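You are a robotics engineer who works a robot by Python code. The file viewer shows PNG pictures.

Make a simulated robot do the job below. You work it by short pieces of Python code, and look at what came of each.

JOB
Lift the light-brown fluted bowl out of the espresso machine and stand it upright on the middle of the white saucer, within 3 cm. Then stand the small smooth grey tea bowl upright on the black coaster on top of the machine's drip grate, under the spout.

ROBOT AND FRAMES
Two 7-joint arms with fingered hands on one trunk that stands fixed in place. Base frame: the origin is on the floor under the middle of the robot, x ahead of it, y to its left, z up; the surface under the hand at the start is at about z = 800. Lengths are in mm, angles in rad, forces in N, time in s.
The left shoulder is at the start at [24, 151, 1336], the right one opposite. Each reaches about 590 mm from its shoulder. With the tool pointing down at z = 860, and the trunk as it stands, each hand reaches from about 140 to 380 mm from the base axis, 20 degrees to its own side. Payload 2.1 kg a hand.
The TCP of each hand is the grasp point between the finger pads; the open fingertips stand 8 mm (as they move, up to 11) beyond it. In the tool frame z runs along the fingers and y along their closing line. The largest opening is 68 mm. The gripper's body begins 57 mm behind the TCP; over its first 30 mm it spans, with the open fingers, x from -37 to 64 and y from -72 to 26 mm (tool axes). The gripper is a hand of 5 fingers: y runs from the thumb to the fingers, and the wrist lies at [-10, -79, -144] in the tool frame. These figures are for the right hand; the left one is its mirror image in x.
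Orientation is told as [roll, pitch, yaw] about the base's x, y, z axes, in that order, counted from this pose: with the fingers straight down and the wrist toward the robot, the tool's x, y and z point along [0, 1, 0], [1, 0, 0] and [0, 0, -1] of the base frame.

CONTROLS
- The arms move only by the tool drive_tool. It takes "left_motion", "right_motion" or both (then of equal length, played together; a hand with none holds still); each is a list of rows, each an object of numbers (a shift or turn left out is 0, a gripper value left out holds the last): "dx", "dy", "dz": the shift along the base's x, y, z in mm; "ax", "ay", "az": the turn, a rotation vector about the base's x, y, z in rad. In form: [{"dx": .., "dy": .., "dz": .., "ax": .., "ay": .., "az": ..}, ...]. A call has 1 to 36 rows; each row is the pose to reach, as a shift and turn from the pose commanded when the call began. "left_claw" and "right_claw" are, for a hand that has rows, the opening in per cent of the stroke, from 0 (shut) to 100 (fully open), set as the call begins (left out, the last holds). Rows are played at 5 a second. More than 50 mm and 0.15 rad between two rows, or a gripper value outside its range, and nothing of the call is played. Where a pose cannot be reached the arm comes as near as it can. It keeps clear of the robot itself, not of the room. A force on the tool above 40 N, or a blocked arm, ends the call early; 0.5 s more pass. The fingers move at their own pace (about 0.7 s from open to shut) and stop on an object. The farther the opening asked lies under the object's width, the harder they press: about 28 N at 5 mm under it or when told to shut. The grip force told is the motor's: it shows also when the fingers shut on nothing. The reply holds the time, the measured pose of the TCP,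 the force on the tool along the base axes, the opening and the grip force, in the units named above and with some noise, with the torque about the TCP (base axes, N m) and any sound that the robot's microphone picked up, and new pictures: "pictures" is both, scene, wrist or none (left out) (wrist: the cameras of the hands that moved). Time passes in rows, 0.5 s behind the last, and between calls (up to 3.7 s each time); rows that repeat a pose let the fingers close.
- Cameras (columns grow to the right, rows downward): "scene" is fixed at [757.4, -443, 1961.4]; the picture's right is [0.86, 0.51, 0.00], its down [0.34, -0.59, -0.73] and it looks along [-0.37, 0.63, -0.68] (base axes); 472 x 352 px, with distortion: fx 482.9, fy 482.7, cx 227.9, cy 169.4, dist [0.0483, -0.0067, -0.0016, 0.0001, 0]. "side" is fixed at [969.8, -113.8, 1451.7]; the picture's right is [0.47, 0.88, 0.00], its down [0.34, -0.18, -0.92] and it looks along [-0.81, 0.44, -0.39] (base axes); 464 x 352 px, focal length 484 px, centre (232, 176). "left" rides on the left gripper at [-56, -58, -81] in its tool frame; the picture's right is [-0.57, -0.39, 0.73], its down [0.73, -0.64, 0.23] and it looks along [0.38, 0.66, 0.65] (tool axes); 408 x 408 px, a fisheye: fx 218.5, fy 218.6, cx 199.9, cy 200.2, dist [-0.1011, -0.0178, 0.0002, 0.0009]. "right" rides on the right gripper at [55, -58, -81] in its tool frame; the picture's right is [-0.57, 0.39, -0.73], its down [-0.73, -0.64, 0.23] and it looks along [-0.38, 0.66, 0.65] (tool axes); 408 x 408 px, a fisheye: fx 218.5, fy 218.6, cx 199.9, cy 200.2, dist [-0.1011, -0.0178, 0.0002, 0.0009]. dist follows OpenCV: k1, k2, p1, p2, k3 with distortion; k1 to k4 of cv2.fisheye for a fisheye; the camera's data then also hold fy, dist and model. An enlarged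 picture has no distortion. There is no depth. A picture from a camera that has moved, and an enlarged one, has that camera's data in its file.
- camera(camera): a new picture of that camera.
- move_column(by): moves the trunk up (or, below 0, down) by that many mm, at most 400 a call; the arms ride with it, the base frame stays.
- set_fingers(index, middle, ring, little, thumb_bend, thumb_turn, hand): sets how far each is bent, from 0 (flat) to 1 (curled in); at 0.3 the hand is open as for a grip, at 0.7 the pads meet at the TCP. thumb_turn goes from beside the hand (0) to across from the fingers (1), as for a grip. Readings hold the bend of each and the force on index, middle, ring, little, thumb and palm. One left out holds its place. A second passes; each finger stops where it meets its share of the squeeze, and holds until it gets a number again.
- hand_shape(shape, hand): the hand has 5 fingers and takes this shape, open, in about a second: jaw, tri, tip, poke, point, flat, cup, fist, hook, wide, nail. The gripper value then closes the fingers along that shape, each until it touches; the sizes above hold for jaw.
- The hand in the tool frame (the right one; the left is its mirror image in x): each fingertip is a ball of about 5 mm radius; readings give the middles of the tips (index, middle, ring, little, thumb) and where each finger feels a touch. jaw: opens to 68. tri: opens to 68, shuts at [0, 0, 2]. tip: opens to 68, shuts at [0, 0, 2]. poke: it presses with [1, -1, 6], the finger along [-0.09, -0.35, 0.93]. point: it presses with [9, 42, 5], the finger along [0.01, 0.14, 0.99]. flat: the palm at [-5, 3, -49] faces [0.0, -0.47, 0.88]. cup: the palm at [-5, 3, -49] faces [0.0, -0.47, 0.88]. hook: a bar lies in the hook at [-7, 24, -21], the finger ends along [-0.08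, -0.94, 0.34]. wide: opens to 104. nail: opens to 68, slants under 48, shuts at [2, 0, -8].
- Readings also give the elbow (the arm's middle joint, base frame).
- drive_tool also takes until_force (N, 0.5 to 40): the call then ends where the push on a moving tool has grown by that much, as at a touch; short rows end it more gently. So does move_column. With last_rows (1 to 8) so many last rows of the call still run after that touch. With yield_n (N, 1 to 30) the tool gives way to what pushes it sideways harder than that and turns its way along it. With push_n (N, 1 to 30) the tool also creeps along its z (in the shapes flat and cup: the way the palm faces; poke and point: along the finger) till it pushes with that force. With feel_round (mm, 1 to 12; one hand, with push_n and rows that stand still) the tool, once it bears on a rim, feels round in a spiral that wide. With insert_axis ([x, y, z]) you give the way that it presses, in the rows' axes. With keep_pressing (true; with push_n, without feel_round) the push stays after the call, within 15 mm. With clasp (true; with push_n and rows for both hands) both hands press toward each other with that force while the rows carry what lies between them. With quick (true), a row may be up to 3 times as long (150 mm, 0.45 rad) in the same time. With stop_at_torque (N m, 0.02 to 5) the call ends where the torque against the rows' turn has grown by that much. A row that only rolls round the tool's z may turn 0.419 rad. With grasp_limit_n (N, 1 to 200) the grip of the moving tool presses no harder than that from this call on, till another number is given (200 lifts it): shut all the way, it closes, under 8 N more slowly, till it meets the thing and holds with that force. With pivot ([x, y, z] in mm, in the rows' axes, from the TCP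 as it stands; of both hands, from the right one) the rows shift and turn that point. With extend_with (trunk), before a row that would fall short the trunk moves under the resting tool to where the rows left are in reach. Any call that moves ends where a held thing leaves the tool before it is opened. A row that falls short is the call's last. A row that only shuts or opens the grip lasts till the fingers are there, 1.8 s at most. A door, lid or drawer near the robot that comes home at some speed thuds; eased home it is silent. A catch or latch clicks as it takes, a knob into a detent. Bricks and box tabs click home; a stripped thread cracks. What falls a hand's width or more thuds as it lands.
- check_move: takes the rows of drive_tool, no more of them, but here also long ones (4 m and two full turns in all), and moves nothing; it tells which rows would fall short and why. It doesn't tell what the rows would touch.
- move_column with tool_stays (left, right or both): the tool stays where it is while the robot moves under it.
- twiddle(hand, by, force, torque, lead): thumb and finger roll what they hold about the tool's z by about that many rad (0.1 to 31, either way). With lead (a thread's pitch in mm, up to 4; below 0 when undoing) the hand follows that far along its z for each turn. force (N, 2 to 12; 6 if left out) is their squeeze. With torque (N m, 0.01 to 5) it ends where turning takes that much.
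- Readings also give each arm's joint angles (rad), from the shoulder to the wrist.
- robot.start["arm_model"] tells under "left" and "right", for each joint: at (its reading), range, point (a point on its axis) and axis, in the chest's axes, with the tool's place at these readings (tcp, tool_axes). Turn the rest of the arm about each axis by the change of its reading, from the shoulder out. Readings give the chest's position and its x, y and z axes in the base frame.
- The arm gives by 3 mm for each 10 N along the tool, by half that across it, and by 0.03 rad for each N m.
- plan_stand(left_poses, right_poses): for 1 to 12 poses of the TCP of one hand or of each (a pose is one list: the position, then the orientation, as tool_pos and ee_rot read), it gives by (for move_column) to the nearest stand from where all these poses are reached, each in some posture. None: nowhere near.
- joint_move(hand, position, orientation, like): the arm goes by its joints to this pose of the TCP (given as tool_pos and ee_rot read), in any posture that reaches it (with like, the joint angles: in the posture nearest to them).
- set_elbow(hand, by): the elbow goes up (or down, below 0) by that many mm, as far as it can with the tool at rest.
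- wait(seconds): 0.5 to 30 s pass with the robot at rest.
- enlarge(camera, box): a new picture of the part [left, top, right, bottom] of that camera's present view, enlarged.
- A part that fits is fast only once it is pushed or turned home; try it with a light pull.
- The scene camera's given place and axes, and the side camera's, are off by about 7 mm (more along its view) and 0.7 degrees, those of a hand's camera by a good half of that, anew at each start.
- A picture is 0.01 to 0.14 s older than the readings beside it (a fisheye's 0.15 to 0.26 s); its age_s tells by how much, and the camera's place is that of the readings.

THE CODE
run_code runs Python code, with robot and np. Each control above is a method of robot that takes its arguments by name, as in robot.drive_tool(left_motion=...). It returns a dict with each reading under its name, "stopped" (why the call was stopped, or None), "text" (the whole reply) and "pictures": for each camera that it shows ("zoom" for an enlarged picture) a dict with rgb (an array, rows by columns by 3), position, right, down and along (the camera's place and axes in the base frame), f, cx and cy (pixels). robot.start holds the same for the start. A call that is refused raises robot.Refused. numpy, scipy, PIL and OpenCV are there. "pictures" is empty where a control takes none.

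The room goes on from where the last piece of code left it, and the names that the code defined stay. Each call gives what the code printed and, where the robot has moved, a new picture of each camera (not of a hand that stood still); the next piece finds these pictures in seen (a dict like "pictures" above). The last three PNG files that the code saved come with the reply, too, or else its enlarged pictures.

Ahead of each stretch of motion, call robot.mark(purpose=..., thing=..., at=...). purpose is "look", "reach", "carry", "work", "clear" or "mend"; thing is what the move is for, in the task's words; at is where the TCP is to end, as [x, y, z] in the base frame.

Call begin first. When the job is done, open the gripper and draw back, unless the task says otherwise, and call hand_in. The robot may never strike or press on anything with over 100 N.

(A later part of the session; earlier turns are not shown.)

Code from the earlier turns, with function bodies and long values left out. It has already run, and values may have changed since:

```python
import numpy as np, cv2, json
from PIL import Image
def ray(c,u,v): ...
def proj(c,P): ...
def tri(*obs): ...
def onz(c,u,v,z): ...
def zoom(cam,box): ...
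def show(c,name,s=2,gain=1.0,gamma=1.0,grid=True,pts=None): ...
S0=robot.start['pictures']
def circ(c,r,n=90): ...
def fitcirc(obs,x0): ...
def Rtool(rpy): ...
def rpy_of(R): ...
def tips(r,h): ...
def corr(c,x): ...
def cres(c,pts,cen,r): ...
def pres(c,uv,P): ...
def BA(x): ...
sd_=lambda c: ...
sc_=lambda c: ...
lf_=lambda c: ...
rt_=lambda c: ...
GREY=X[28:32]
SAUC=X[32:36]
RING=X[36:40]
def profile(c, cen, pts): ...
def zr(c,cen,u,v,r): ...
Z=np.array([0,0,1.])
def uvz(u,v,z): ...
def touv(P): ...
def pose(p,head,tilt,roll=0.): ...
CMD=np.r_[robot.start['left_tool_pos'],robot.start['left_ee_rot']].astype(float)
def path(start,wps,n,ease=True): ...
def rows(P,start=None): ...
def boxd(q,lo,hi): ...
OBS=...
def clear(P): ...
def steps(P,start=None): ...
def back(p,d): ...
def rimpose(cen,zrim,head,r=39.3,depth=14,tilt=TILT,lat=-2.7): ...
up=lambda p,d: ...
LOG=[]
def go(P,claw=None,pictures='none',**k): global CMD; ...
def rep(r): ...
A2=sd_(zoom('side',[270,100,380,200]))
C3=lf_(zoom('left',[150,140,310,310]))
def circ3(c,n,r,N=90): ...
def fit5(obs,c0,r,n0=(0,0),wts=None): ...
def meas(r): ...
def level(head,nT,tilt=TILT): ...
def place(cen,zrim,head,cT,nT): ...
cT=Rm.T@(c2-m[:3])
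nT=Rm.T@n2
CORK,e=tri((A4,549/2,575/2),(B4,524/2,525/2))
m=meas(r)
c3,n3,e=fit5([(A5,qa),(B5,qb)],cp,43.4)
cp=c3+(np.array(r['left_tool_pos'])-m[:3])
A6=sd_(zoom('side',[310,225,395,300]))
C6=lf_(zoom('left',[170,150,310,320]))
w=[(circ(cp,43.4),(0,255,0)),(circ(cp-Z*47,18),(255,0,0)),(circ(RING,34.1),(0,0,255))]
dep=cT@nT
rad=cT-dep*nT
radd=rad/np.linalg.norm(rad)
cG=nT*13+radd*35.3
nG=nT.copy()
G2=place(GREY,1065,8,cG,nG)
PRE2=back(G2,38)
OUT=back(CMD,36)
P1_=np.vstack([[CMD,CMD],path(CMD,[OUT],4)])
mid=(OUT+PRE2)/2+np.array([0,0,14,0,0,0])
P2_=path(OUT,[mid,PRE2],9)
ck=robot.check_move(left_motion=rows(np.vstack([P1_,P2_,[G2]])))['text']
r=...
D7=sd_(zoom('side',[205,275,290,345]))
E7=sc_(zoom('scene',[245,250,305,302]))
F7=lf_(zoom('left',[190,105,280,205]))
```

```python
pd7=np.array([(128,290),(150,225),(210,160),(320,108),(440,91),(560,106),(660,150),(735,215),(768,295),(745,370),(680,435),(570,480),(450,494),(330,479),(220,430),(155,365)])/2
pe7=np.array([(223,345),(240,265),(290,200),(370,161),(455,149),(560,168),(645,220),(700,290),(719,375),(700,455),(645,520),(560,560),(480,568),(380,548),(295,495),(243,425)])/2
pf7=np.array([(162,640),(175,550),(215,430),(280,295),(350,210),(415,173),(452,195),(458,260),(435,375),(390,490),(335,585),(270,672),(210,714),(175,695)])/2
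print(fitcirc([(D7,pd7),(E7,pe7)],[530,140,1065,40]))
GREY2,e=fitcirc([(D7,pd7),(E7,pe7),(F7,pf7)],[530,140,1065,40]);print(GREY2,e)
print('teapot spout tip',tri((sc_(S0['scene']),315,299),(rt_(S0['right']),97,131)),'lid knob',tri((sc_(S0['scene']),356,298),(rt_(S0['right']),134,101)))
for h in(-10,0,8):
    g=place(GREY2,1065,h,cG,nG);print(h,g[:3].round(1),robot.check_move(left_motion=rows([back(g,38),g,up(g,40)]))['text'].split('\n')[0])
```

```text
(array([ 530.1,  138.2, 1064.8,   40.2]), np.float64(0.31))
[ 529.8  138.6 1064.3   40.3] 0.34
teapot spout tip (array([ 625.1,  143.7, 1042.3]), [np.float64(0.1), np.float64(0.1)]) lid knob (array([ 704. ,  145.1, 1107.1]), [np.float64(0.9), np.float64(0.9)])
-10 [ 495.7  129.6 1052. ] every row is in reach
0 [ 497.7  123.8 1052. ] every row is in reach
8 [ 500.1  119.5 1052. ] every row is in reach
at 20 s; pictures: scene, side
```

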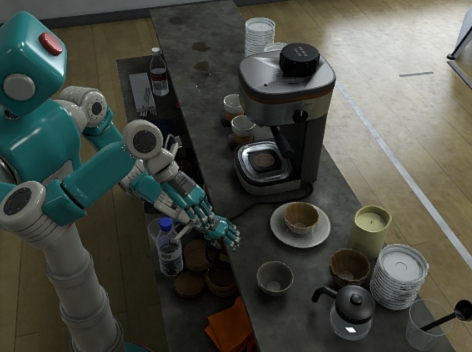

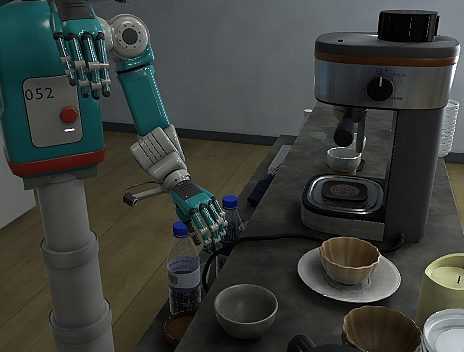

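```python
G2=place(GREY2,1064.5,0,cG,nG);PRE2=back(G2,36)
P=path(CMD,[(CMD+PRE2)/2+np.array([0,0,5,0,0,0]),PRE2],6);print(steps(P),clear(P))
robot.mark(purpose='reach',thing='small smooth grey tea bowl',at=G2[:3].round(0).tolist())
r=go(P);rep(r);print(PRE2)
T=tips(r,'left')
D8=sd_(zoom('side',[195,240,300,345]));E8=sc_(zoom('scene',[230,235,305,302]));F8=lf_(zoom('left',[150,120,310,310]))
w=[(T,(255,0,0)),(circ(GREY2,GREY2[3]),(0,255,0))]
show(D8,'a.png',gamma=0.7,pts=w);show(E8,'b.png',gamma=0.7,pts=w);show(F8,'c.png',gamma=0.7,pts=w)
```

```text
(np.float64(18.3), np.float64(0.031)) {'head': 201.0, 'porta': 249.0, 'handle': 175.0, 'tray': 166.0, 'wand': 355.0, 'column': 271.0, 'counter': 43.0}
t: 21.8
left_tool_pos: [483.8, 119.0, 1084.9]
left_ee_rot: [0.167, -0.364, -0.064]
left_wrist_force: [0.3, 0.3, -0.2]
left_ft_torque: [0.02, -0.02, 0.01]
left_opening: 31.7
left_gripper_force: 0.1
left_shape: jaw
left_bend: [0.5, 0.51, 0.51, 0.51, 0.5, 1.0]
left_finger forces: [0.1, 0.0, 0.1, 0.0, 0.1, 0.0]
left_fingertips: [[-3.8, 21.1, 3.1], [7.2, 21.5, 2.8], [18.0, 21.0, 0.0], [28.3, 22.4, -7.3], [-0.5, -22.1, 2.7]]
left_joint angles: [0.628, 0.229, -0.515, 1.347, -0.106, -0.923, 0.492]
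left_elbow: [166.0, 186.5, 1170.3]
left joints allow a turn about the tool's z of: [1.396, -1.222]
trunk travel left (down, up): [-574.0, 330.0]
chest position: [9.8, 0.3, 1335.3]
chest axes: [[0.9997, 0.0, -0.0225], [0.0, 1.0, -0.0005], [0.0225, 0.0005, 0.9997]]
[ 4.84734270e+02  1.18808095e+02  1.08469078e+03  1.63353648e-01
 -3.64209664e-01 -6.64880181e-02]
at 22 s; pictures: scene, left, side, a.png, b.png, c.png
```

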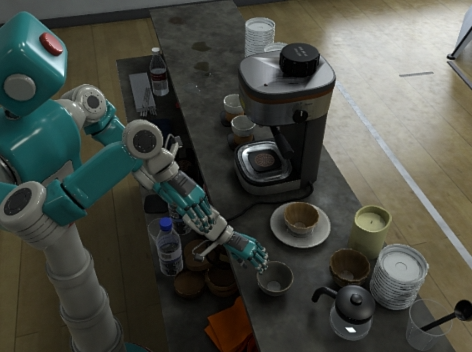

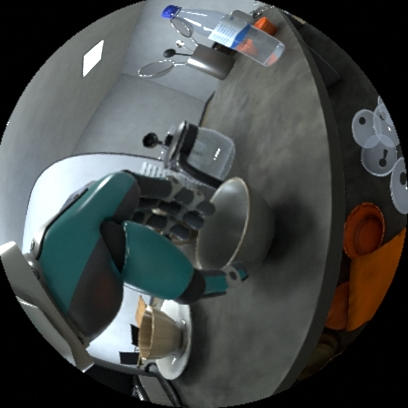

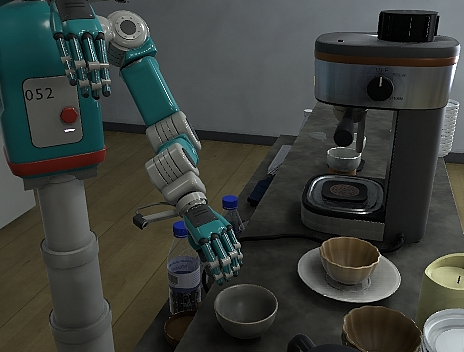

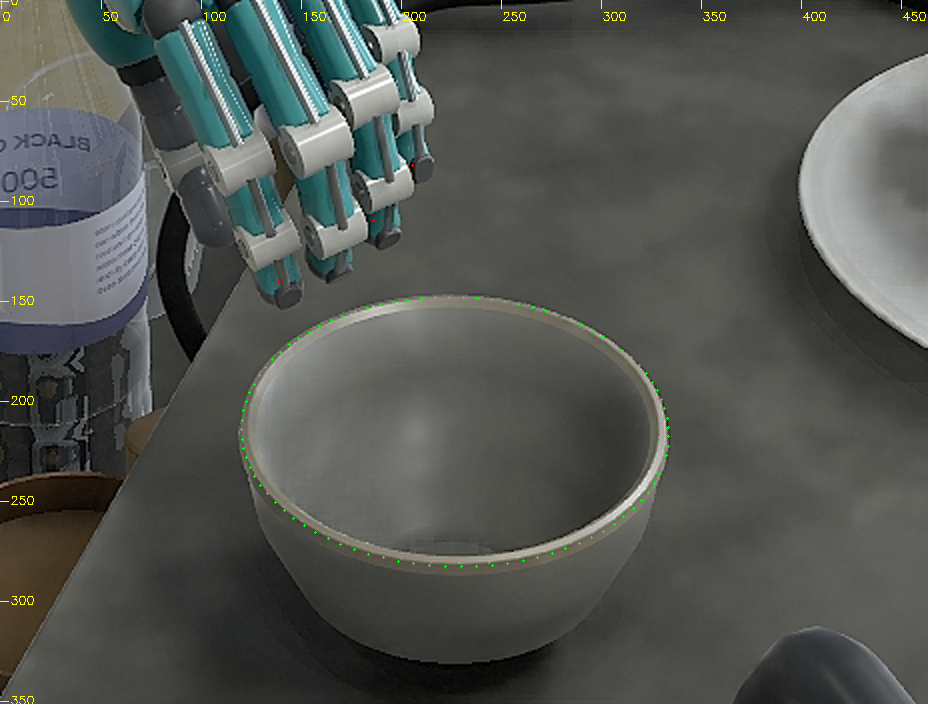

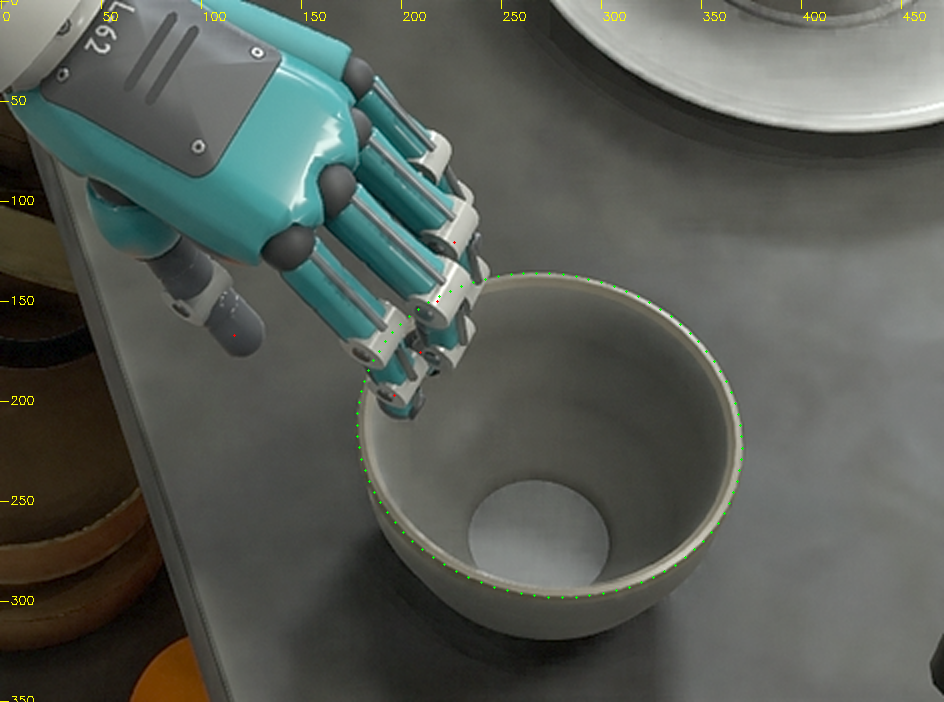

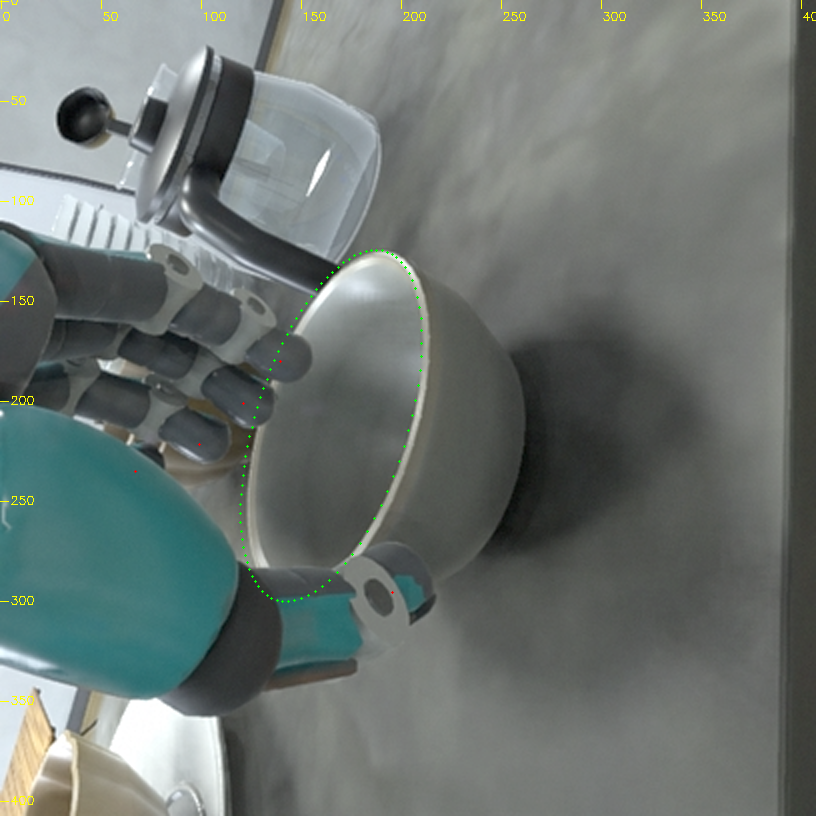

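```python
G2[2]-=0.7
r=go(path(CMD,[G2],6));print(r['left_tool_pos'],r['left_wrist_force'],r['left_finger forces'])
if not r['stopped'] and max(r['left_finger forces'])<1.5:
    r=go([G2]*5,claw=0,grasp_limit_n=20,pictures='wrist');rep(r)
    if not r['stopped'] and r['left_finger forces'][4]>8 and sum(r['left_finger forces'][:4])>8:
        S2=place(CORK,1076.4+45,35,cG,nG)
        robot.mark(purpose='carry',thing='small smooth grey tea bowl',at=S2[:3].round(0).tolist())
        r=go(path(CMD,[up(G2,14),G2+np.array([-8,6,34,0,0,0])],6));rep(r)
```

```text
[497.1, 124.0, 1050.2] [-0.7, 0.3, -0.4] [0.0, 0.0, 0.0, 0.0, 0.1, 0.0]
t: 26.3
left_tool_pos: [497.0, 124.4, 1050.6]
left_ee_rot: [0.167, -0.364, -0.064]
left_wrist_force: [-0.3, 0.0, 0.7]
left_mean force: [0.09, 0.13, 0.24]
left_ft_torque: [0.0, 0.0, 0.04]
left_opening: 0.0
left_gripper_force: 14.2
left_shape: jaw
left_bend: [0.71, 0.73, 0.72, 0.72, 0.67, 1.0]
left_finger forces: [9.0, 0.8, 1.4, 1.7, 12.7, 0.0]
left_fingertips: [[-5.0, 1.1, 2.1], [6.8, -2.0, 0.8], [18.9, -2.0, -0.3], [27.4, 0.2, -7.3], [-1.8, -6.4, 0.5]]
left_touch: [[-5.9, 0.3, 4.0], [7.0, -5.3, -0.2], [18.5, -5.1, 0.6], [27.9, -2.2, -7.5], [0.4, -6.5, 3.4]]
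left_joint angles: [0.663, 0.182, -0.515, 1.087, -0.159, -0.719, 0.531]
left_elbow: [171.9, 179.8, 1175.7]
left joints allow a turn about the tool's z of: [0.698, -0.873]
trunk travel left (down, up): [-574.0, 330.0]
chest position: [10.0, 0.3, 1335.2]
chest axes: [[0.9997, 0.0, -0.0227], [0.0, 1.0, -0.0005], [0.0227, 0.0005, 0.9997]]
t: 28.0
left_tool_pos: [489.5, 130.7, 1084.3]
left_ee_rot: [0.167, -0.364, -0.064]
left_wrist_force: [-0.5, -0.1, -1.0]
left_ft_torque: [-0.01, 0.04, -0.01]
left_opening: 0.0
left_gripper_force: 20.3
left_shape: jaw
left_bend: [0.71, 0.74, 0.72, 0.71, 0.67, 1.0]
left_finger forces: [11.2, 1.8, 2.1, 1.3, 16.7, 0.1]
left_fingertips: [[-4.3, 1.2, 2.0], [6.7, -2.3, -1.9], [18.9, -2.0, -0.3], [28.2, 1.5, -7.9], [-0.7, -4.7, 0.5]]
left_touch: [[-4.8, 0.3, 1.7], [7.5, -5.1, -1.1], [18.3, -5.6, 1.1], [29.2, -1.4, -7.7], [1.5, -6.4, 4.3]]
left_joint angles: [0.644, 0.248, -0.499, 1.309, -0.072, -0.888, 0.463]
left_elbow: [170.1, 193.3, 1174.5]
left joints allow a turn about the tool's z of: [1.396, -1.222]
trunk travel left (down, up): [-574.0, 330.0]
chest position: [9.9, 0.5, 1335.2]
chest axes: [[0.9997, 0.0, -0.0226], [0.0, 1.0, -0.0007], [0.0226, 0.0007, 0.9997]]
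at 28 s; pictures: scene, left, side
```

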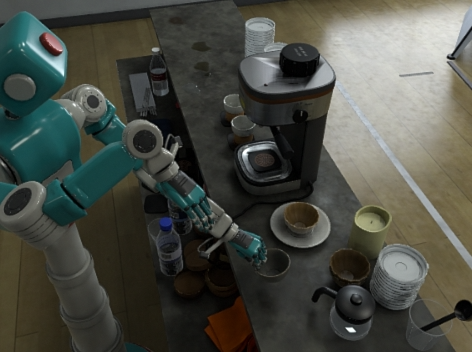

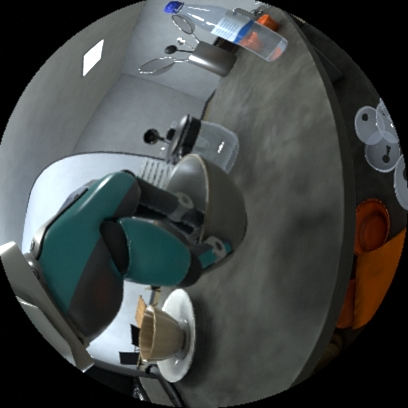

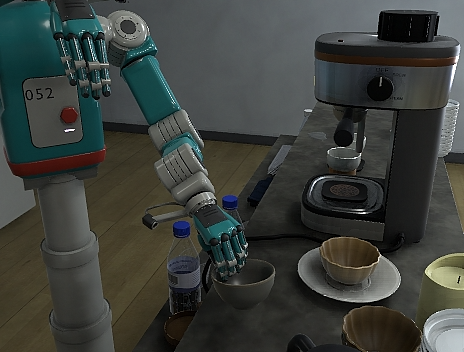

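```python
m=meas(r);Rm=Rtool(m[3:]);cp=m[:3]+Rm@cG;npd=Rm@nG
D9=sd_(zoom('side',[200,245,290,320]));E9=sc_(zoom('scene',[240,235,300,290]));A9=sd_(zoom('side',[305,150,395,225]))
w=[(circ3(cp,npd,40.3),(0,255,0)),(circ(CORK,26),(0,255,255))]
show(D9,'a.png',gamma=0.7,pts=w);show(E9,'b.png',gamma=0.7,pts=w);show(A9,'c.png',gamma=0.7,pts=w)
```

```text
at 28 s; pictures: a.png, b.png, c.png
```

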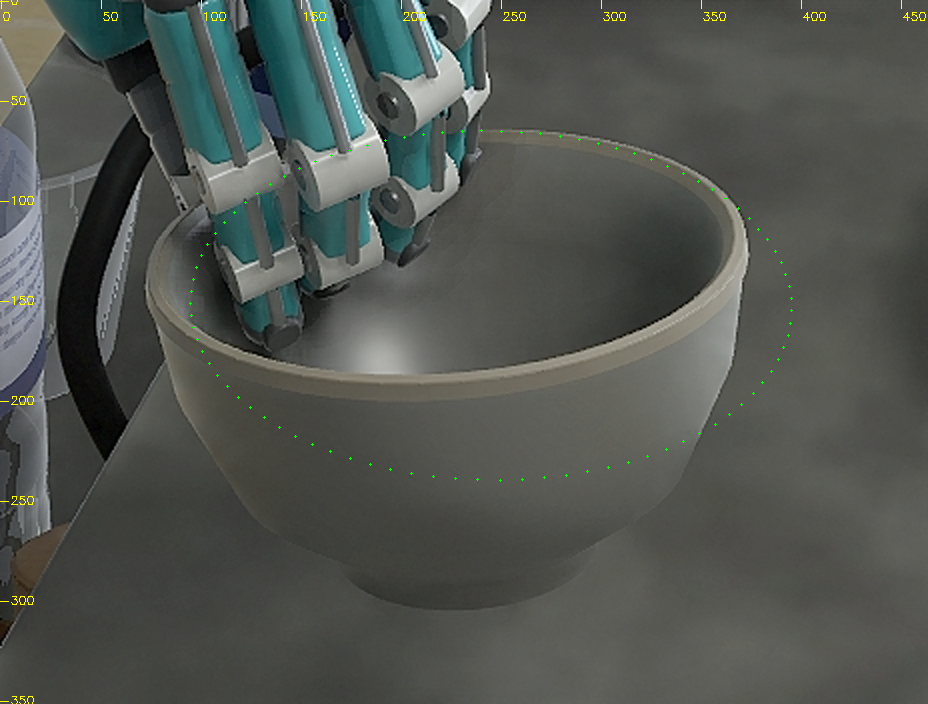

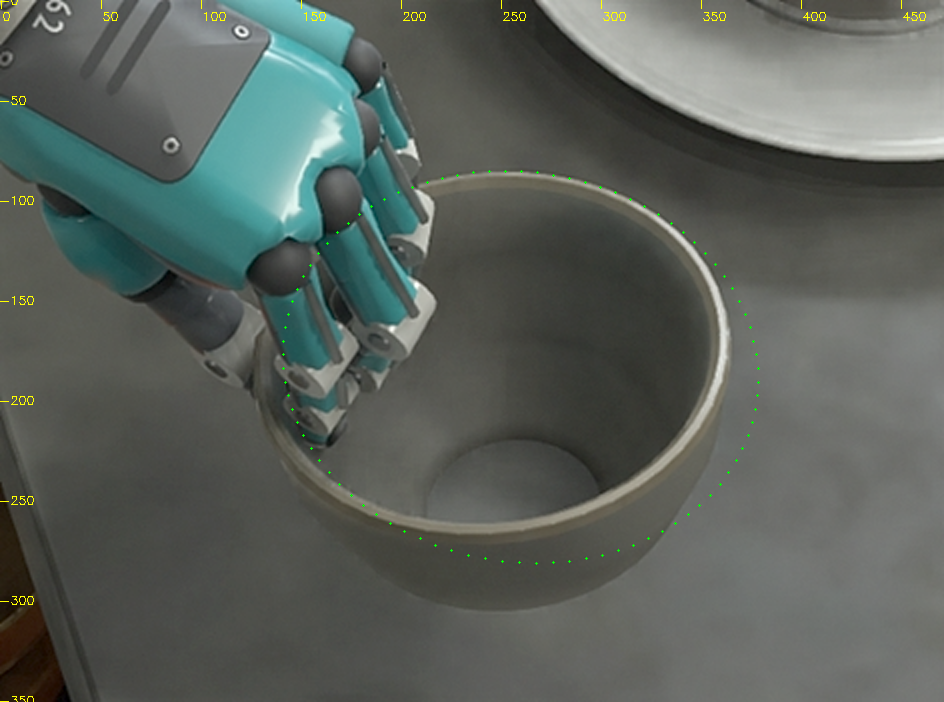

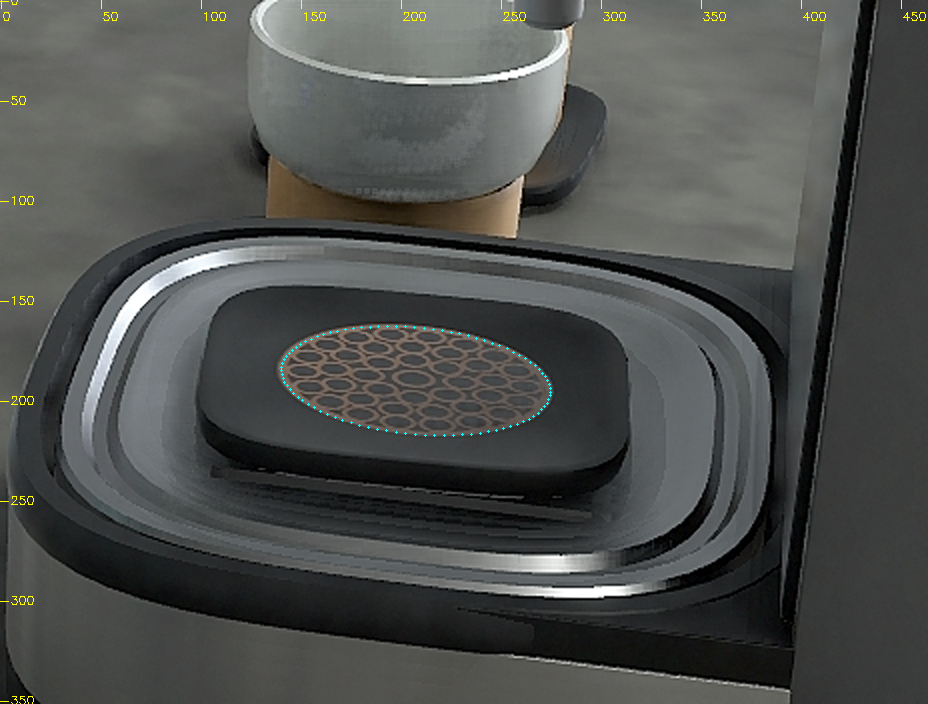

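```python
qa=np.array([(146,285),(160,243),(195,208),(500,129),(600,136),(680,163),(735,205),(749,245),(715,298),(640,342),(530,374),(400,386),(280,376),(195,348),(158,315)])/2
qb=np.array([(253,380),(275,440),(330,494),(400,525),(480,534),(570,520),(650,480),(710,418),(731,345),(715,280),(665,218),(590,181),(500,170),(440,178)])/2
c4,n4,e=fit5([(D9,qa),(E9,qb)],cp,40.3,(-.15,0))
print(c4,n4,np.degrees(np.arccos(n4[2])),e)
cG2=Rm.T@(c4-m[:3]);nG2=Rm.T@n4;print(cG2,nG2)
# tighter hand model, from the side picture of the half-shut hand
HP=np.array([(x,y,z,0) for x in(-16,0,20,38) for y,z in[(28,7),(36,-20),(30,-45),(24,-57),(2,-87),(-35,-120),(-28,5),(-44,-50)]]+[(10,-79,-144,45),(-56,-58,-81,22)],float)
for h in(30,38,45):
    S2=place(CORK,1076.4+44.5,h,cG2,nG2);print(h,touv(S2),np.degrees(S2[3:]).round(1),clear([S2,up(S2,14)]),clear([back(S2,34)]),robot.check_move(left_motion=rows([pose(uvz(450,-20,1135),25,15,5),up(S2,14),S2]))['text'].split('\n')[0])
```

```text
[ 517.73389772  141.20182101 1103.55104457] [-0.18510664  0.00828263  0.98268354] 10.678148355603469 0.22962773095142855
[13.47779782 32.55601312 -6.04143342] [ 0.1600839   0.17673069 -0.97115365]
30 [ 531.    78.9 1107.1] [  9.4 -10.2  27. ] {'head': 26.0, 'porta': 6.0, 'handle': 37.0, 'tray': 26.0, 'wand': 53.0, 'column': 65.0, 'counter': 75.0} {'head': 24.0, 'porta': 6.0, 'handle': 23.0, 'tray': 59.0, 'wand': 57.0, 'column': 72.0, 'counter': 108.0} every row is in reach
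38 [ 531.6   74.3 1107.1] [  9.4 -10.2  35. ] {'head': 29.0, 'porta': 9.0, 'handle': 35.0, 'tray': 26.0, 'wand': 53.0, 'column': 68.0, 'counter': 75.0} {'head': 24.0, 'porta': 6.0, 'handle': 19.0, 'tray': 59.0, 'wand': 58.0, 'column': 75.0, 'counter': 108.0} every row is in reach
45 [ 532.7   70.4 1107.1] [  9.4 -10.2  42. ] {'head': 28.0, 'porta': 11.0, 'handle': 31.0, 'tray': 26.0, 'wand': 53.0, 'column': 71.0, 'counter': 75.0} {'head': 24.0, 'porta': 6.0, 'handle': 17.0, 'tray': 59.0, 'wand': 59.0, 'column': 77.0, 'counter': 108.0} every row is in reach
at 28 s; pictures: scene, side
```

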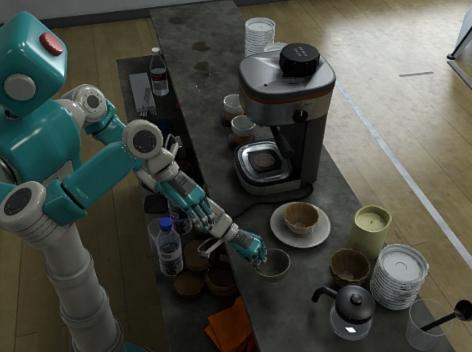

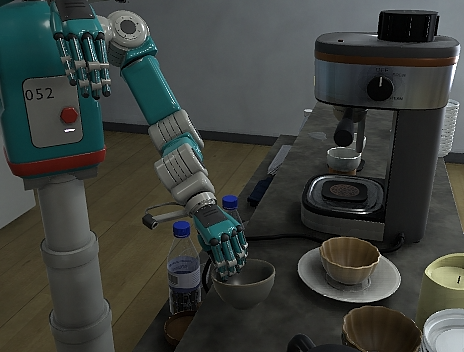

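```python
m0=meas(LOG[0]);R0_=Rtool(m0[3:])
def ontool(c,u,v,x):
    o,d=ray(c,u/2,v/2);o=R0_.T@(o-m0[:3]);d=R0_.T@d;return (o+d*(x-o[0])/d[0]).round(0)
for uv in[(140,26),(175,72),(300,97),(350,108),(398,135),(490,205),(510,270),(508,320)]:print(uv,ontool(A2,*uv,7),ontool(A2,*uv,-5))
w=[(circ(uvz(563,80,z),rr),(255,0,0)) for z,rr in[(1238,30),(1224,30),(1213,20),(1200,5)]]
Wc=lf_(dict(C3));Wc.update(f=218.5,fy=218.6,cx=199.9,cy=200.2,dist=S0['left']['dist'],model='fisheye')
Wc=lf_(dict(C3,f=218.5,fy=218.6,cx=199.9,cy=200.2,dist=S0['left']['dist'],model='fisheye'))
o,d=ray(Wc,93,157);t=((uvz(563,80,0)[:2]-o[:2])@d[:2])/(d[:2]@d[:2]);print('spout tip',touv(o+t*d))
o,d=ray(Wc,82,152);t=((uvz(563,80,0)[:2]-o[:2])@d[:2])/(d[:2]@d[:2]);print('spout root',touv(o+t*d))
```

```text
(140, 26) [   7.  -22. -108.] [  -5.  -19. -110.]
(175, 72) [  7. -19. -94.] [ -5. -15. -96.]
(300, 97) [  7.   8. -75.] [ -5.  11. -77.]
(350, 108) [  7.  19. -68.] [ -5.  22. -70.]
(398, 135) [  7.  27. -57.] [ -5.  30. -59.]
(490, 205) [  7.  42. -31.] [ -5.  44. -34.]
(510, 270) [  7.  39. -13.] [ -5.  42. -16.]
(508, 320) [ 7. 34. -1.] [-5. 37. -4.]
spout tip [ 559.8   86.  1198.4]
spout root [ 559.3   86.9 1207.8]
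at 28 s; pictures: none, as the robot has not moved
```

```python
HP=np.array([(x,y,z,0) for x in(-16,0,20,34) for y,z in[(30,7),(40,-13),(43,-31),(29,-57),(10,-76),(-20,-109),(-28,5),(-44,-50)]]+[(10,-79,-144,45),(-56,-58,-81,22)],float)
OBS['spout']=([555,74,1197],[570,92,1215])
S2=place(CORK,1076.4+44.5,38,cG2,nG2);H2=up(S2,12)
rl=np.degrees(S2[3])
P=path(CMD,[pose(uvz(436,-150,1116),10,17,rl),pose(uvz(444,0,1126),27,13,rl),pose(uvz(490,66,1123),34,11,rl),H2],21)
print(clear(P),steps(P))
print(np.array([touv(p[:3]+Rtool(p[3:])@(cG2-44.5*nG2)) for p in P]))
ck=robot.check_move(left_motion=rows(P))['text'];print(ck)
if ck.startswith('every row') and min(clear(P).values())>8:
    robot.mark(purpose='carry',thing='small smooth grey tea bowl',at=S2[:3].round(0).tolist())
    r=go(P);rep(r);print(H2)
```

```text
{'head': 29.0, 'porta': 12.0, 'handle': 31.0, 'tray': 38.0, 'wand': 57.0, 'column': 63.0, 'counter': 50.0, 'spout': 13.0} (np.float64(26.0), np.float64(0.051))
[[ 470.8 -267.  1062.5]
 [ 470.7 -257.2 1065.8]
 [ 470.5 -244.3 1070.1]
 [ 470.4 -228.5 1075. ]
 [ 470.4 -210.2 1080.1]
 [ 470.5 -189.6 1084.7]
 [ 470.8 -167.2 1088.3]
 [ 470.8 -143.  1090.5]
 [ 469.5 -116.5 1092.5]
 [ 467.8  -88.7 1094.3]
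 [ 467.1  -61.1 1095.7]
 [ 468.6  -34.7 1096.6]
 [ 473.4  -10.9 1096.9]
 [ 482.3   10.  1096.6]
 [ 493.4   30.8 1095.8]
 [ 505.4   50.1 1094.6]
 [ 517.2   65.8 1093.3]
 [ 528.9   76.5 1092.1]
 [ 543.1   80.1 1090.6]
 [ 555.6   80.9 1089.3]
 [ 563.9   81.1 1088.4]]
every row is in reach
left fingertips at the last pose, as now bent (base frame): [[326.0, 427.0, 1116.0], [317.0, 433.0, 1120.0], [310.0, 443.0, 1121.0], [307.0, 450.0, 1131.0], [320.0, 426.0, 1117.0]]
t: 33.1
left_tool_pos: [322.5, 428.7, 1116.9]
left_ee_rot: [0.168, -0.183, 0.612]
left_wrist_force: [-0.1, 0.2, -0.7]
left_ft_torque: [-0.02, 0.01, 0.0]
left_opening: 0.3
left_gripper_force: 19.8
left_shape: jaw
left_bend: [0.71, 0.74, 0.72, 0.71, 0.67, 1.0]
left_finger forces: [11.2, 2.6, 1.7, 2.0, 18.2, 0.0]
left_fingertips: [[-4.3, 1.2, 2.0], [6.5, -2.2, -0.7], [18.6, -0.9, 0.6], [28.2, 1.5, -7.9], [-0.4, -4.8, 0.4]]
left_touch: [[-5.1, 0.0, 2.9], [6.4, -5.0, -0.9], [18.1, -3.6, -0.5], [29.8, -1.1, -6.5], [1.8, -6.0, 3.0]]
left_joint angles: [0.021, 0.84, 0.305, 1.73, 0.311, -1.246, 0.482]
left_elbow: [48.4, 318.9, 1194.2]
left joints allow a turn about the tool's z of: [1.745, -2.094]
trunk travel left (down, up): [-574.0, 330.0]
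chest position: [8.2, 2.2, 1335.0]
chest axes: [[0.9998, -0.0001, -0.0217], [0.0, 1.0, -0.002], [0.0217, 0.002, 0.9998]]
[ 3.23384954e+02  4.28465635e+02  1.11912161e+03  1.63369781e-01
 -1.77663864e-01  6.10473323e-01]
at 33 s; pictures: scene, left, side
```

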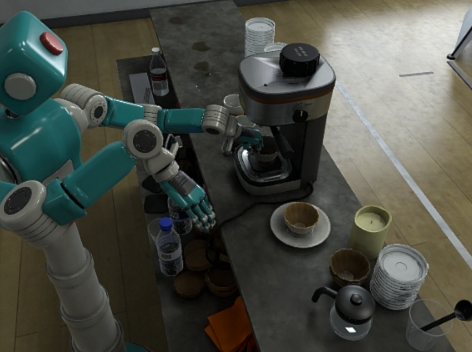

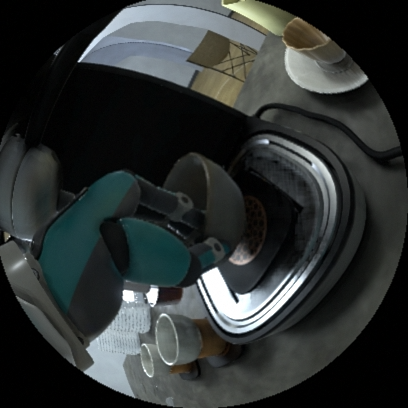

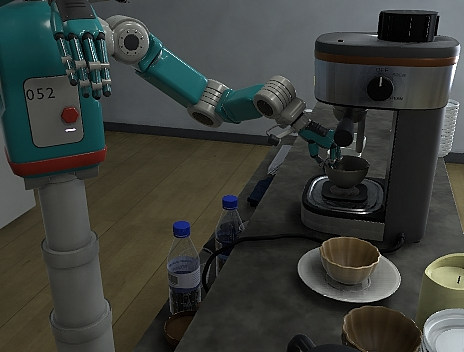

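```python
m=meas(r);Rm=Rtool(m[3:]);cp=m[:3]+Rm@cG2;npd=Rm@nG2;print(touv(cp),npd)
A10=sd_(zoom('side',[295,115,395,210]));B10=sc_(zoom('scene',[228,120,298,180]));C10=lf_(zoom('left',[150,140,310,310]))
w=[(circ3(cp,npd,40.3),(0,255,0)),(circ3(cp-npd*44.5,npd,17),(255,0,0)),(circ(CORK,26),(0,255,255))]
show(A10,'a.png',gamma=0.65,pts=w);show(B10,'b.png',gamma=0.65,pts=w);show(C10,'c.png',gamma=0.6,pts=w)
```

```text
[ 563.4   81.9 1130.9] [-0.00174783 -0.00679469  0.99997539]
at 33 s; pictures: a.png, b.png, c.png
```

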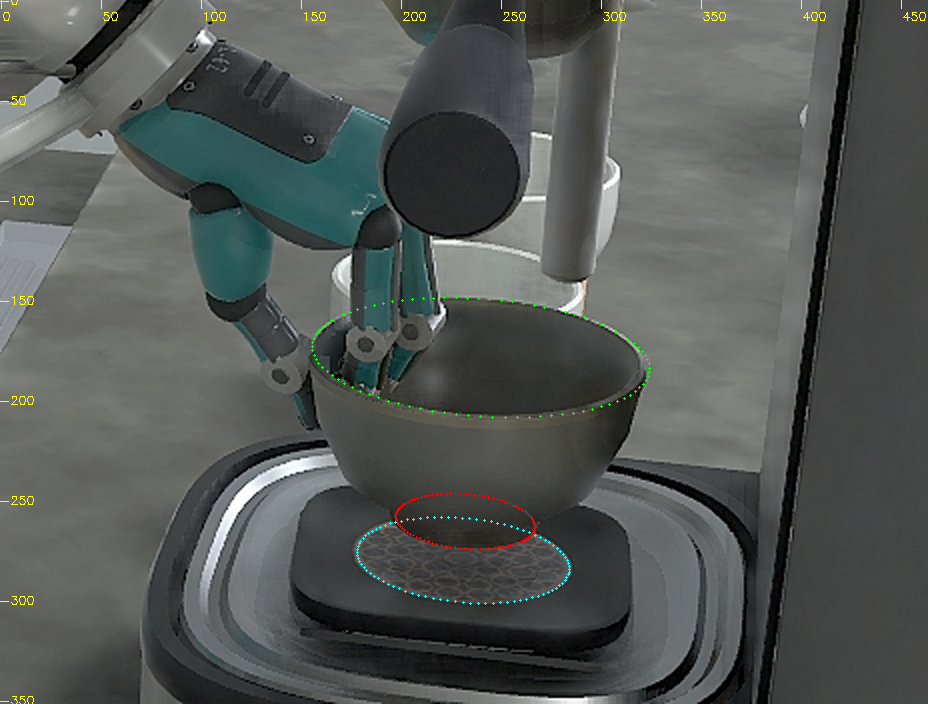

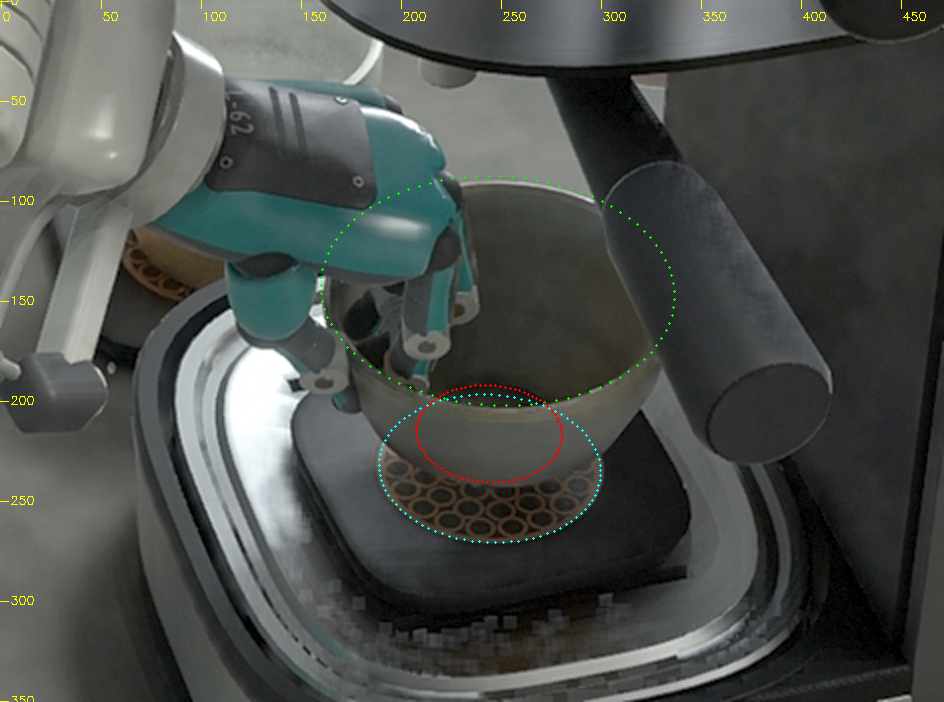

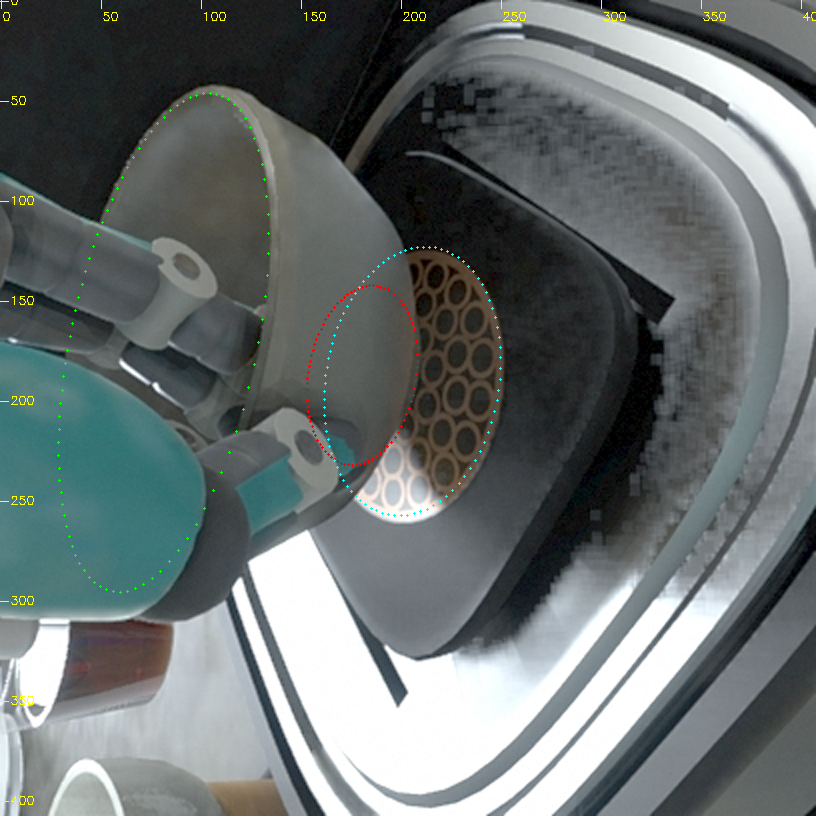

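```python
T1=up(CMD,-4);T2=up(CMD,-17)
P=np.vstack([[T1],path(T1,[T2],7,ease=False)])
r=go(P,until_force=2.0);rep(r)
m=meas(r);Rm=Rtool(m[3:]);cp=m[:3]+Rm@cG2;npd=Rm@nG2;print(touv(cp),npd)
A11=sd_(zoom('side',[305,140,390,210]))
show(A11,'a.png',gamma=0.6,pts=[(circ(CORK+Z*44.5,40.3),(0,255,0))])
```

```text
STOPPED stopped in row 8 (left hand): the force on the tool changed by as much as was asked; the commanded pose now lies on the row's line, as far along as the tool got
t: 35.2
left_tool_pos: [324.4, 428.7, 1105.1]
left_ee_rot: [0.168, -0.183, 0.612]
left_wrist_force: [0.3, -0.6, 1.0]
left_ft_torque: [-0.01, 0.02, -0.01]
left_opening: 0.3
left_gripper_force: 20.2
left_shape: jaw
left_bend: [0.71, 0.74, 0.72, 0.72, 0.67, 1.0]
left_finger forces: [11.6, 2.4, 1.6, 2.0, 18.2, 0.0]
left_fingertips: [[-4.0, 2.3, 1.8], [6.5, -2.2, -0.7], [18.6, -0.9, 0.6], [28.2, 1.5, -7.9], [-0.4, -4.8, 0.4]]
left_touch: [[-4.3, -0.3, 3.3], [6.9, -4.3, 0.1], [18.4, -3.8, -0.1], [29.8, -0.4, -7.2], [1.0, -5.8, 3.0]]
left_joint angles: [0.014, 0.819, 0.295, 1.7, 0.288, -1.201, 0.483]
left_elbow: [48.8, 311.6, 1191.1]
left joints allow a turn about the tool's z of: [1.745, -1.92]
trunk travel left (down, up): [-573.0, 330.0]
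chest position: [7.8, 1.8, 1335.1]
chest axes: [[0.9998, 0.0, -0.0214], [0.0, 1.0, -0.0017], [0.0214, 0.0017, 0.9998]]
stopped in row 8 (left hand): the force on the tool changed by as much as was asked; the commanded pose now lies on the row's line, as far along as the tool got
[ 564.7   80.6 1119.1] [-0.00174783 -0.00679469  0.99997539]
at 35 s; pictures: scene, left, side, a.png
```

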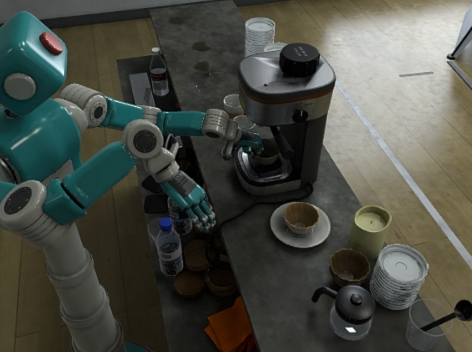

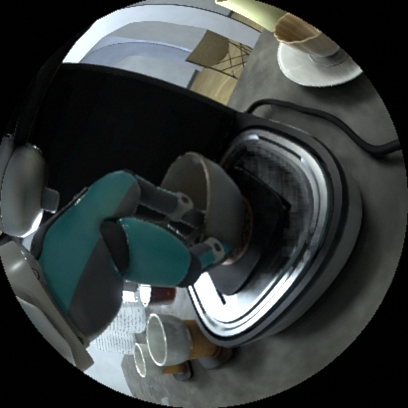

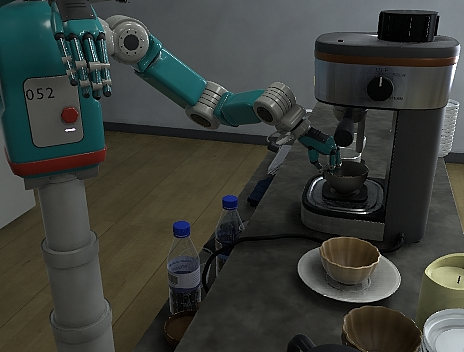

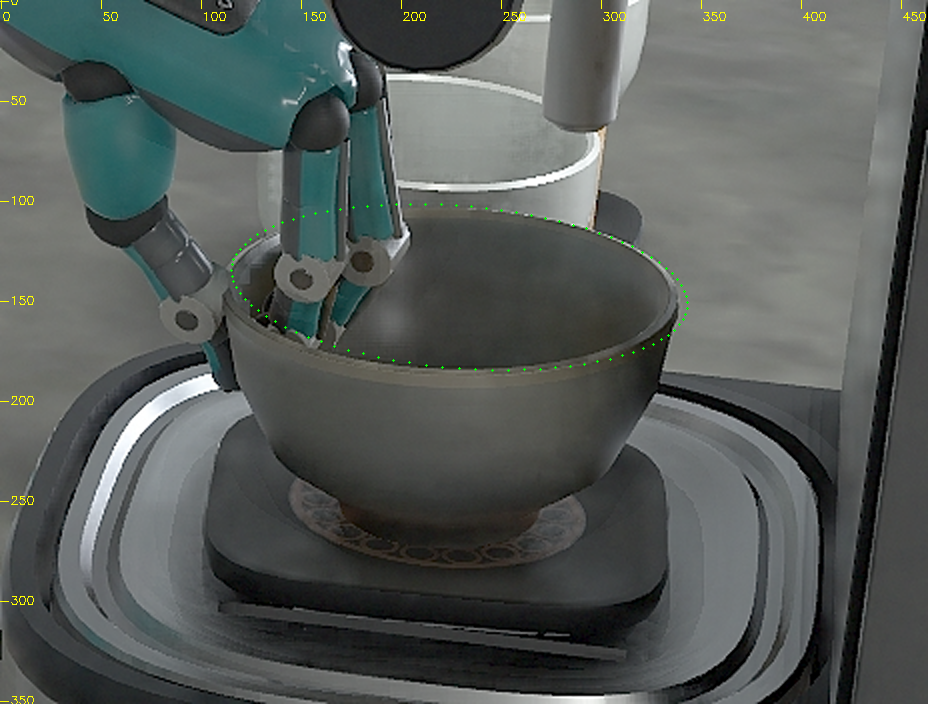

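```python
q=touv(CMD[:3]);hd=np.degrees(CMD[5])
END=pose(uvz(420,55,1175),hd,27,3)
P=np.vstack([[CMD,CMD],path(CMD,[pose(uvz(q[0]-8,q[1],1131),hd,21,rl),pose(uvz(q[0]-40,q[1]-2,1146),hd,26,7),END],12)])
print(clear(P),steps(P))
ft=np.array([[-3.8,21,3],[7,21.5,3],[18,21,0],[28,22.4,-7.3],[-.5,-22,2.7]])
rim=circ(CORK+Z*43,39,180)
print([round(float(np.linalg.norm((p[:3]+ft@Rtool(p[3:]).T)[:,None]-rim[None],axis=2).min()-6.5),1) for p in P])
ck=robot.check_move(left_motion=rows(P))['text'];print(ck)
if ck.startswith('every row') and min(clear(P).values())>8:
    robot.mark(purpose='clear',thing='small smooth grey tea bowl',at=END[:3].round(0).tolist())
    r=go(P,claw=48);rep(r)
```

```text
{'head': 33.0, 'porta': 12.0, 'handle': 29.0, 'tray': 24.0, 'wand': 57.0, 'column': 63.0, 'counter': 72.0, 'spout': 16.0} (np.float64(18.0), np.float64(0.057))
[15.7, 15.7, 15.6, 12.0, 10.6, 14.0, 18.3, 27.4, 40.2, 55.0, 69.8, 83.2, 93.7, 99.9]
left hand would fall short: row 14 (row 14: joint 4 at its end (1 is at the shoulder); short by 8.0 mm and 0.0 rad; the last pose is in reach with the trunk moved by 50.0 mm; with extend_with the robot looks for a place from which the rows are in reach)
left fingertips at the last pose, as now bent (base frame): [[261.0, 335.0, 1175.0], [251.0, 340.0, 1176.0], [245.0, 350.0, 1176.0], [238.0, 357.0, 1185.0], [253.0, 334.0, 1173.0]]
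at 35 s; pictures: scene, side
```

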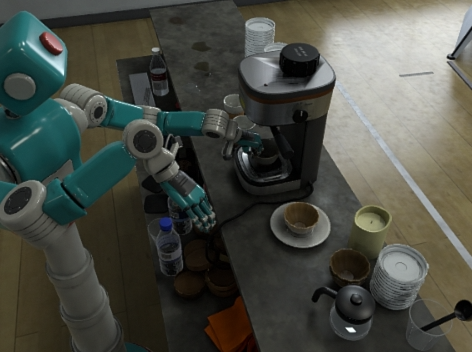

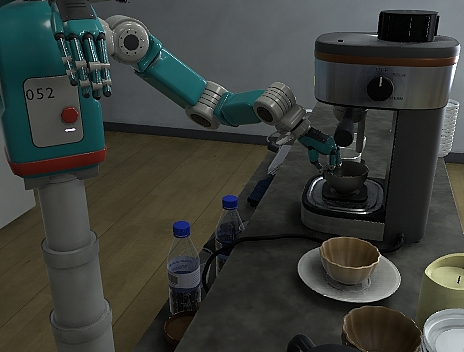

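```python
END=pose(uvz(436,50,1158),30,20,3)
P=np.vstack([[CMD,CMD],path(CMD,[pose(uvz(q[0]-7,q[1],1131),hd,20,rl),pose(uvz(q[0]-40,q[1]-2,1145),hd,22,7),END],12)])
print(clear(P),steps(P))
print([round(float(np.linalg.norm((p[:3]+ft@Rtool(p[3:]).T)[:,None]-rim[None],axis=2).min()-6.5),1) for p in P])
ck=robot.check_move(left_motion=rows(P))['text'];print(ck)
if ck.startswith('every row') and min(clear(P).values())>8:
    robot.mark(purpose='clear',thing='small smooth grey tea bowl',at=END[:3].round(0).tolist())
    r=go(P,claw=52);rep(r)
```

```text
{'head': 33.0, 'porta': 9.0, 'handle': 28.0, 'tray': 24.0, 'wand': 57.0, 'column': 63.0, 'counter': 72.0, 'spout': 14.0} (np.float64(18.4), np.float64(0.051))
[15.7, 15.7, 15.7, 12.0, 10.0, 12.3, 17.0, 23.7, 33.5, 44.6, 55.6, 65.1, 71.6, 75.3]
every row is in reach
left fingertips at the last pose, as now bent (base frame): [[276.0, 342.0, 1157.0], [266.0, 348.0, 1159.0], [261.0, 359.0, 1159.0], [256.0, 367.0, 1168.0], [268.0, 342.0, 1156.0]]
t: 39.2
left_tool_pos: [270.7, 344.2, 1158.6]
left_ee_rot: [0.052, -0.346, 0.522]
left_wrist_force: [-0.5, -0.3, -0.7]
left_ft_torque: [0.0, 0.02, 0.0]
left_opening: 36.3
left_gripper_force: 0.0
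left_shape: jaw
left_bend: [0.49, 0.5, 0.5, 0.49, 0.46, 1.0]
left_finger forces: [0.0, 0.0, 0.0, 0.0, 0.0, 0.1]
left_fingertips: [[-3.5, 21.8, 3.4], [7.2, 21.5, 1.9], [18.1, 20.9, 0.0], [27.9, 24.2, -8.2], [0.5, -22.2, 1.7]]
left_joint angles: [-0.368, 0.634, 0.59, 2.398, 0.304, -1.34, 0.555]
left_elbow: [-19.3, 290.8, 1172.0]
left joints allow a turn about the tool's z of: [4.363, -4.363]
trunk travel left (down, up): [-573.0, 330.0]
chest position: [8.8, 1.8, 1335.8]
chest axes: [[0.9998, 0.0, -0.021], [0.0, 1.0, -0.0015], [0.021, 0.0015, 0.9998]]
at 39 s; pictures: scene, left, side
```

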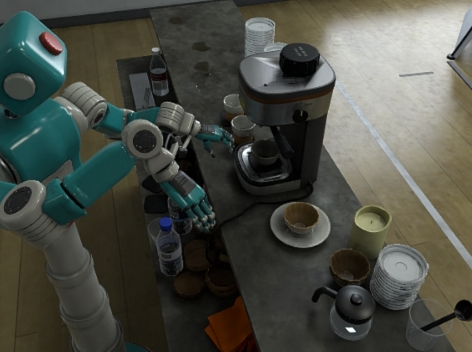

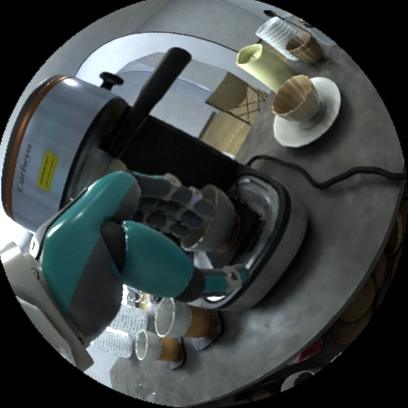

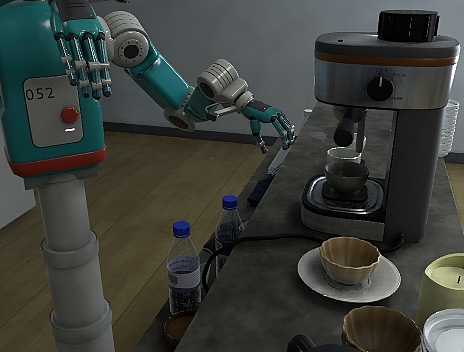

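```python
A12=sd_(zoom('side',[290,130,420,310]));B12=sc_(zoom('scene',[235,125,340,255]))
w=[(circ(CORK+Z*43.5,40.3),(0,255,0)),(circ(np.r_[RING[:2],1074],43.3),(0,255,0)),(circ(SAUC,SAUC[3]),(255,0,0))]
show(A12,'a.png',gamma=0.7,pts=w);show(B12,'b.png',gamma=0.7,pts=w)
ims=[]
for cam in('scene','side'):
    a=S0[cam]['rgb'].astype(float);b=seen[cam]['rgb'].astype(float);b*=a.mean()/b.mean()
    ims.append(np.clip(cv2.GaussianBlur(np.abs(a-b).mean(2),(3,3),0)*5,0,255).astype(np.uint8))
Image.fromarray(np.hstack(ims)).save('c.png')
```

```text
at 39 s; pictures: a.png, b.png, c.png
```

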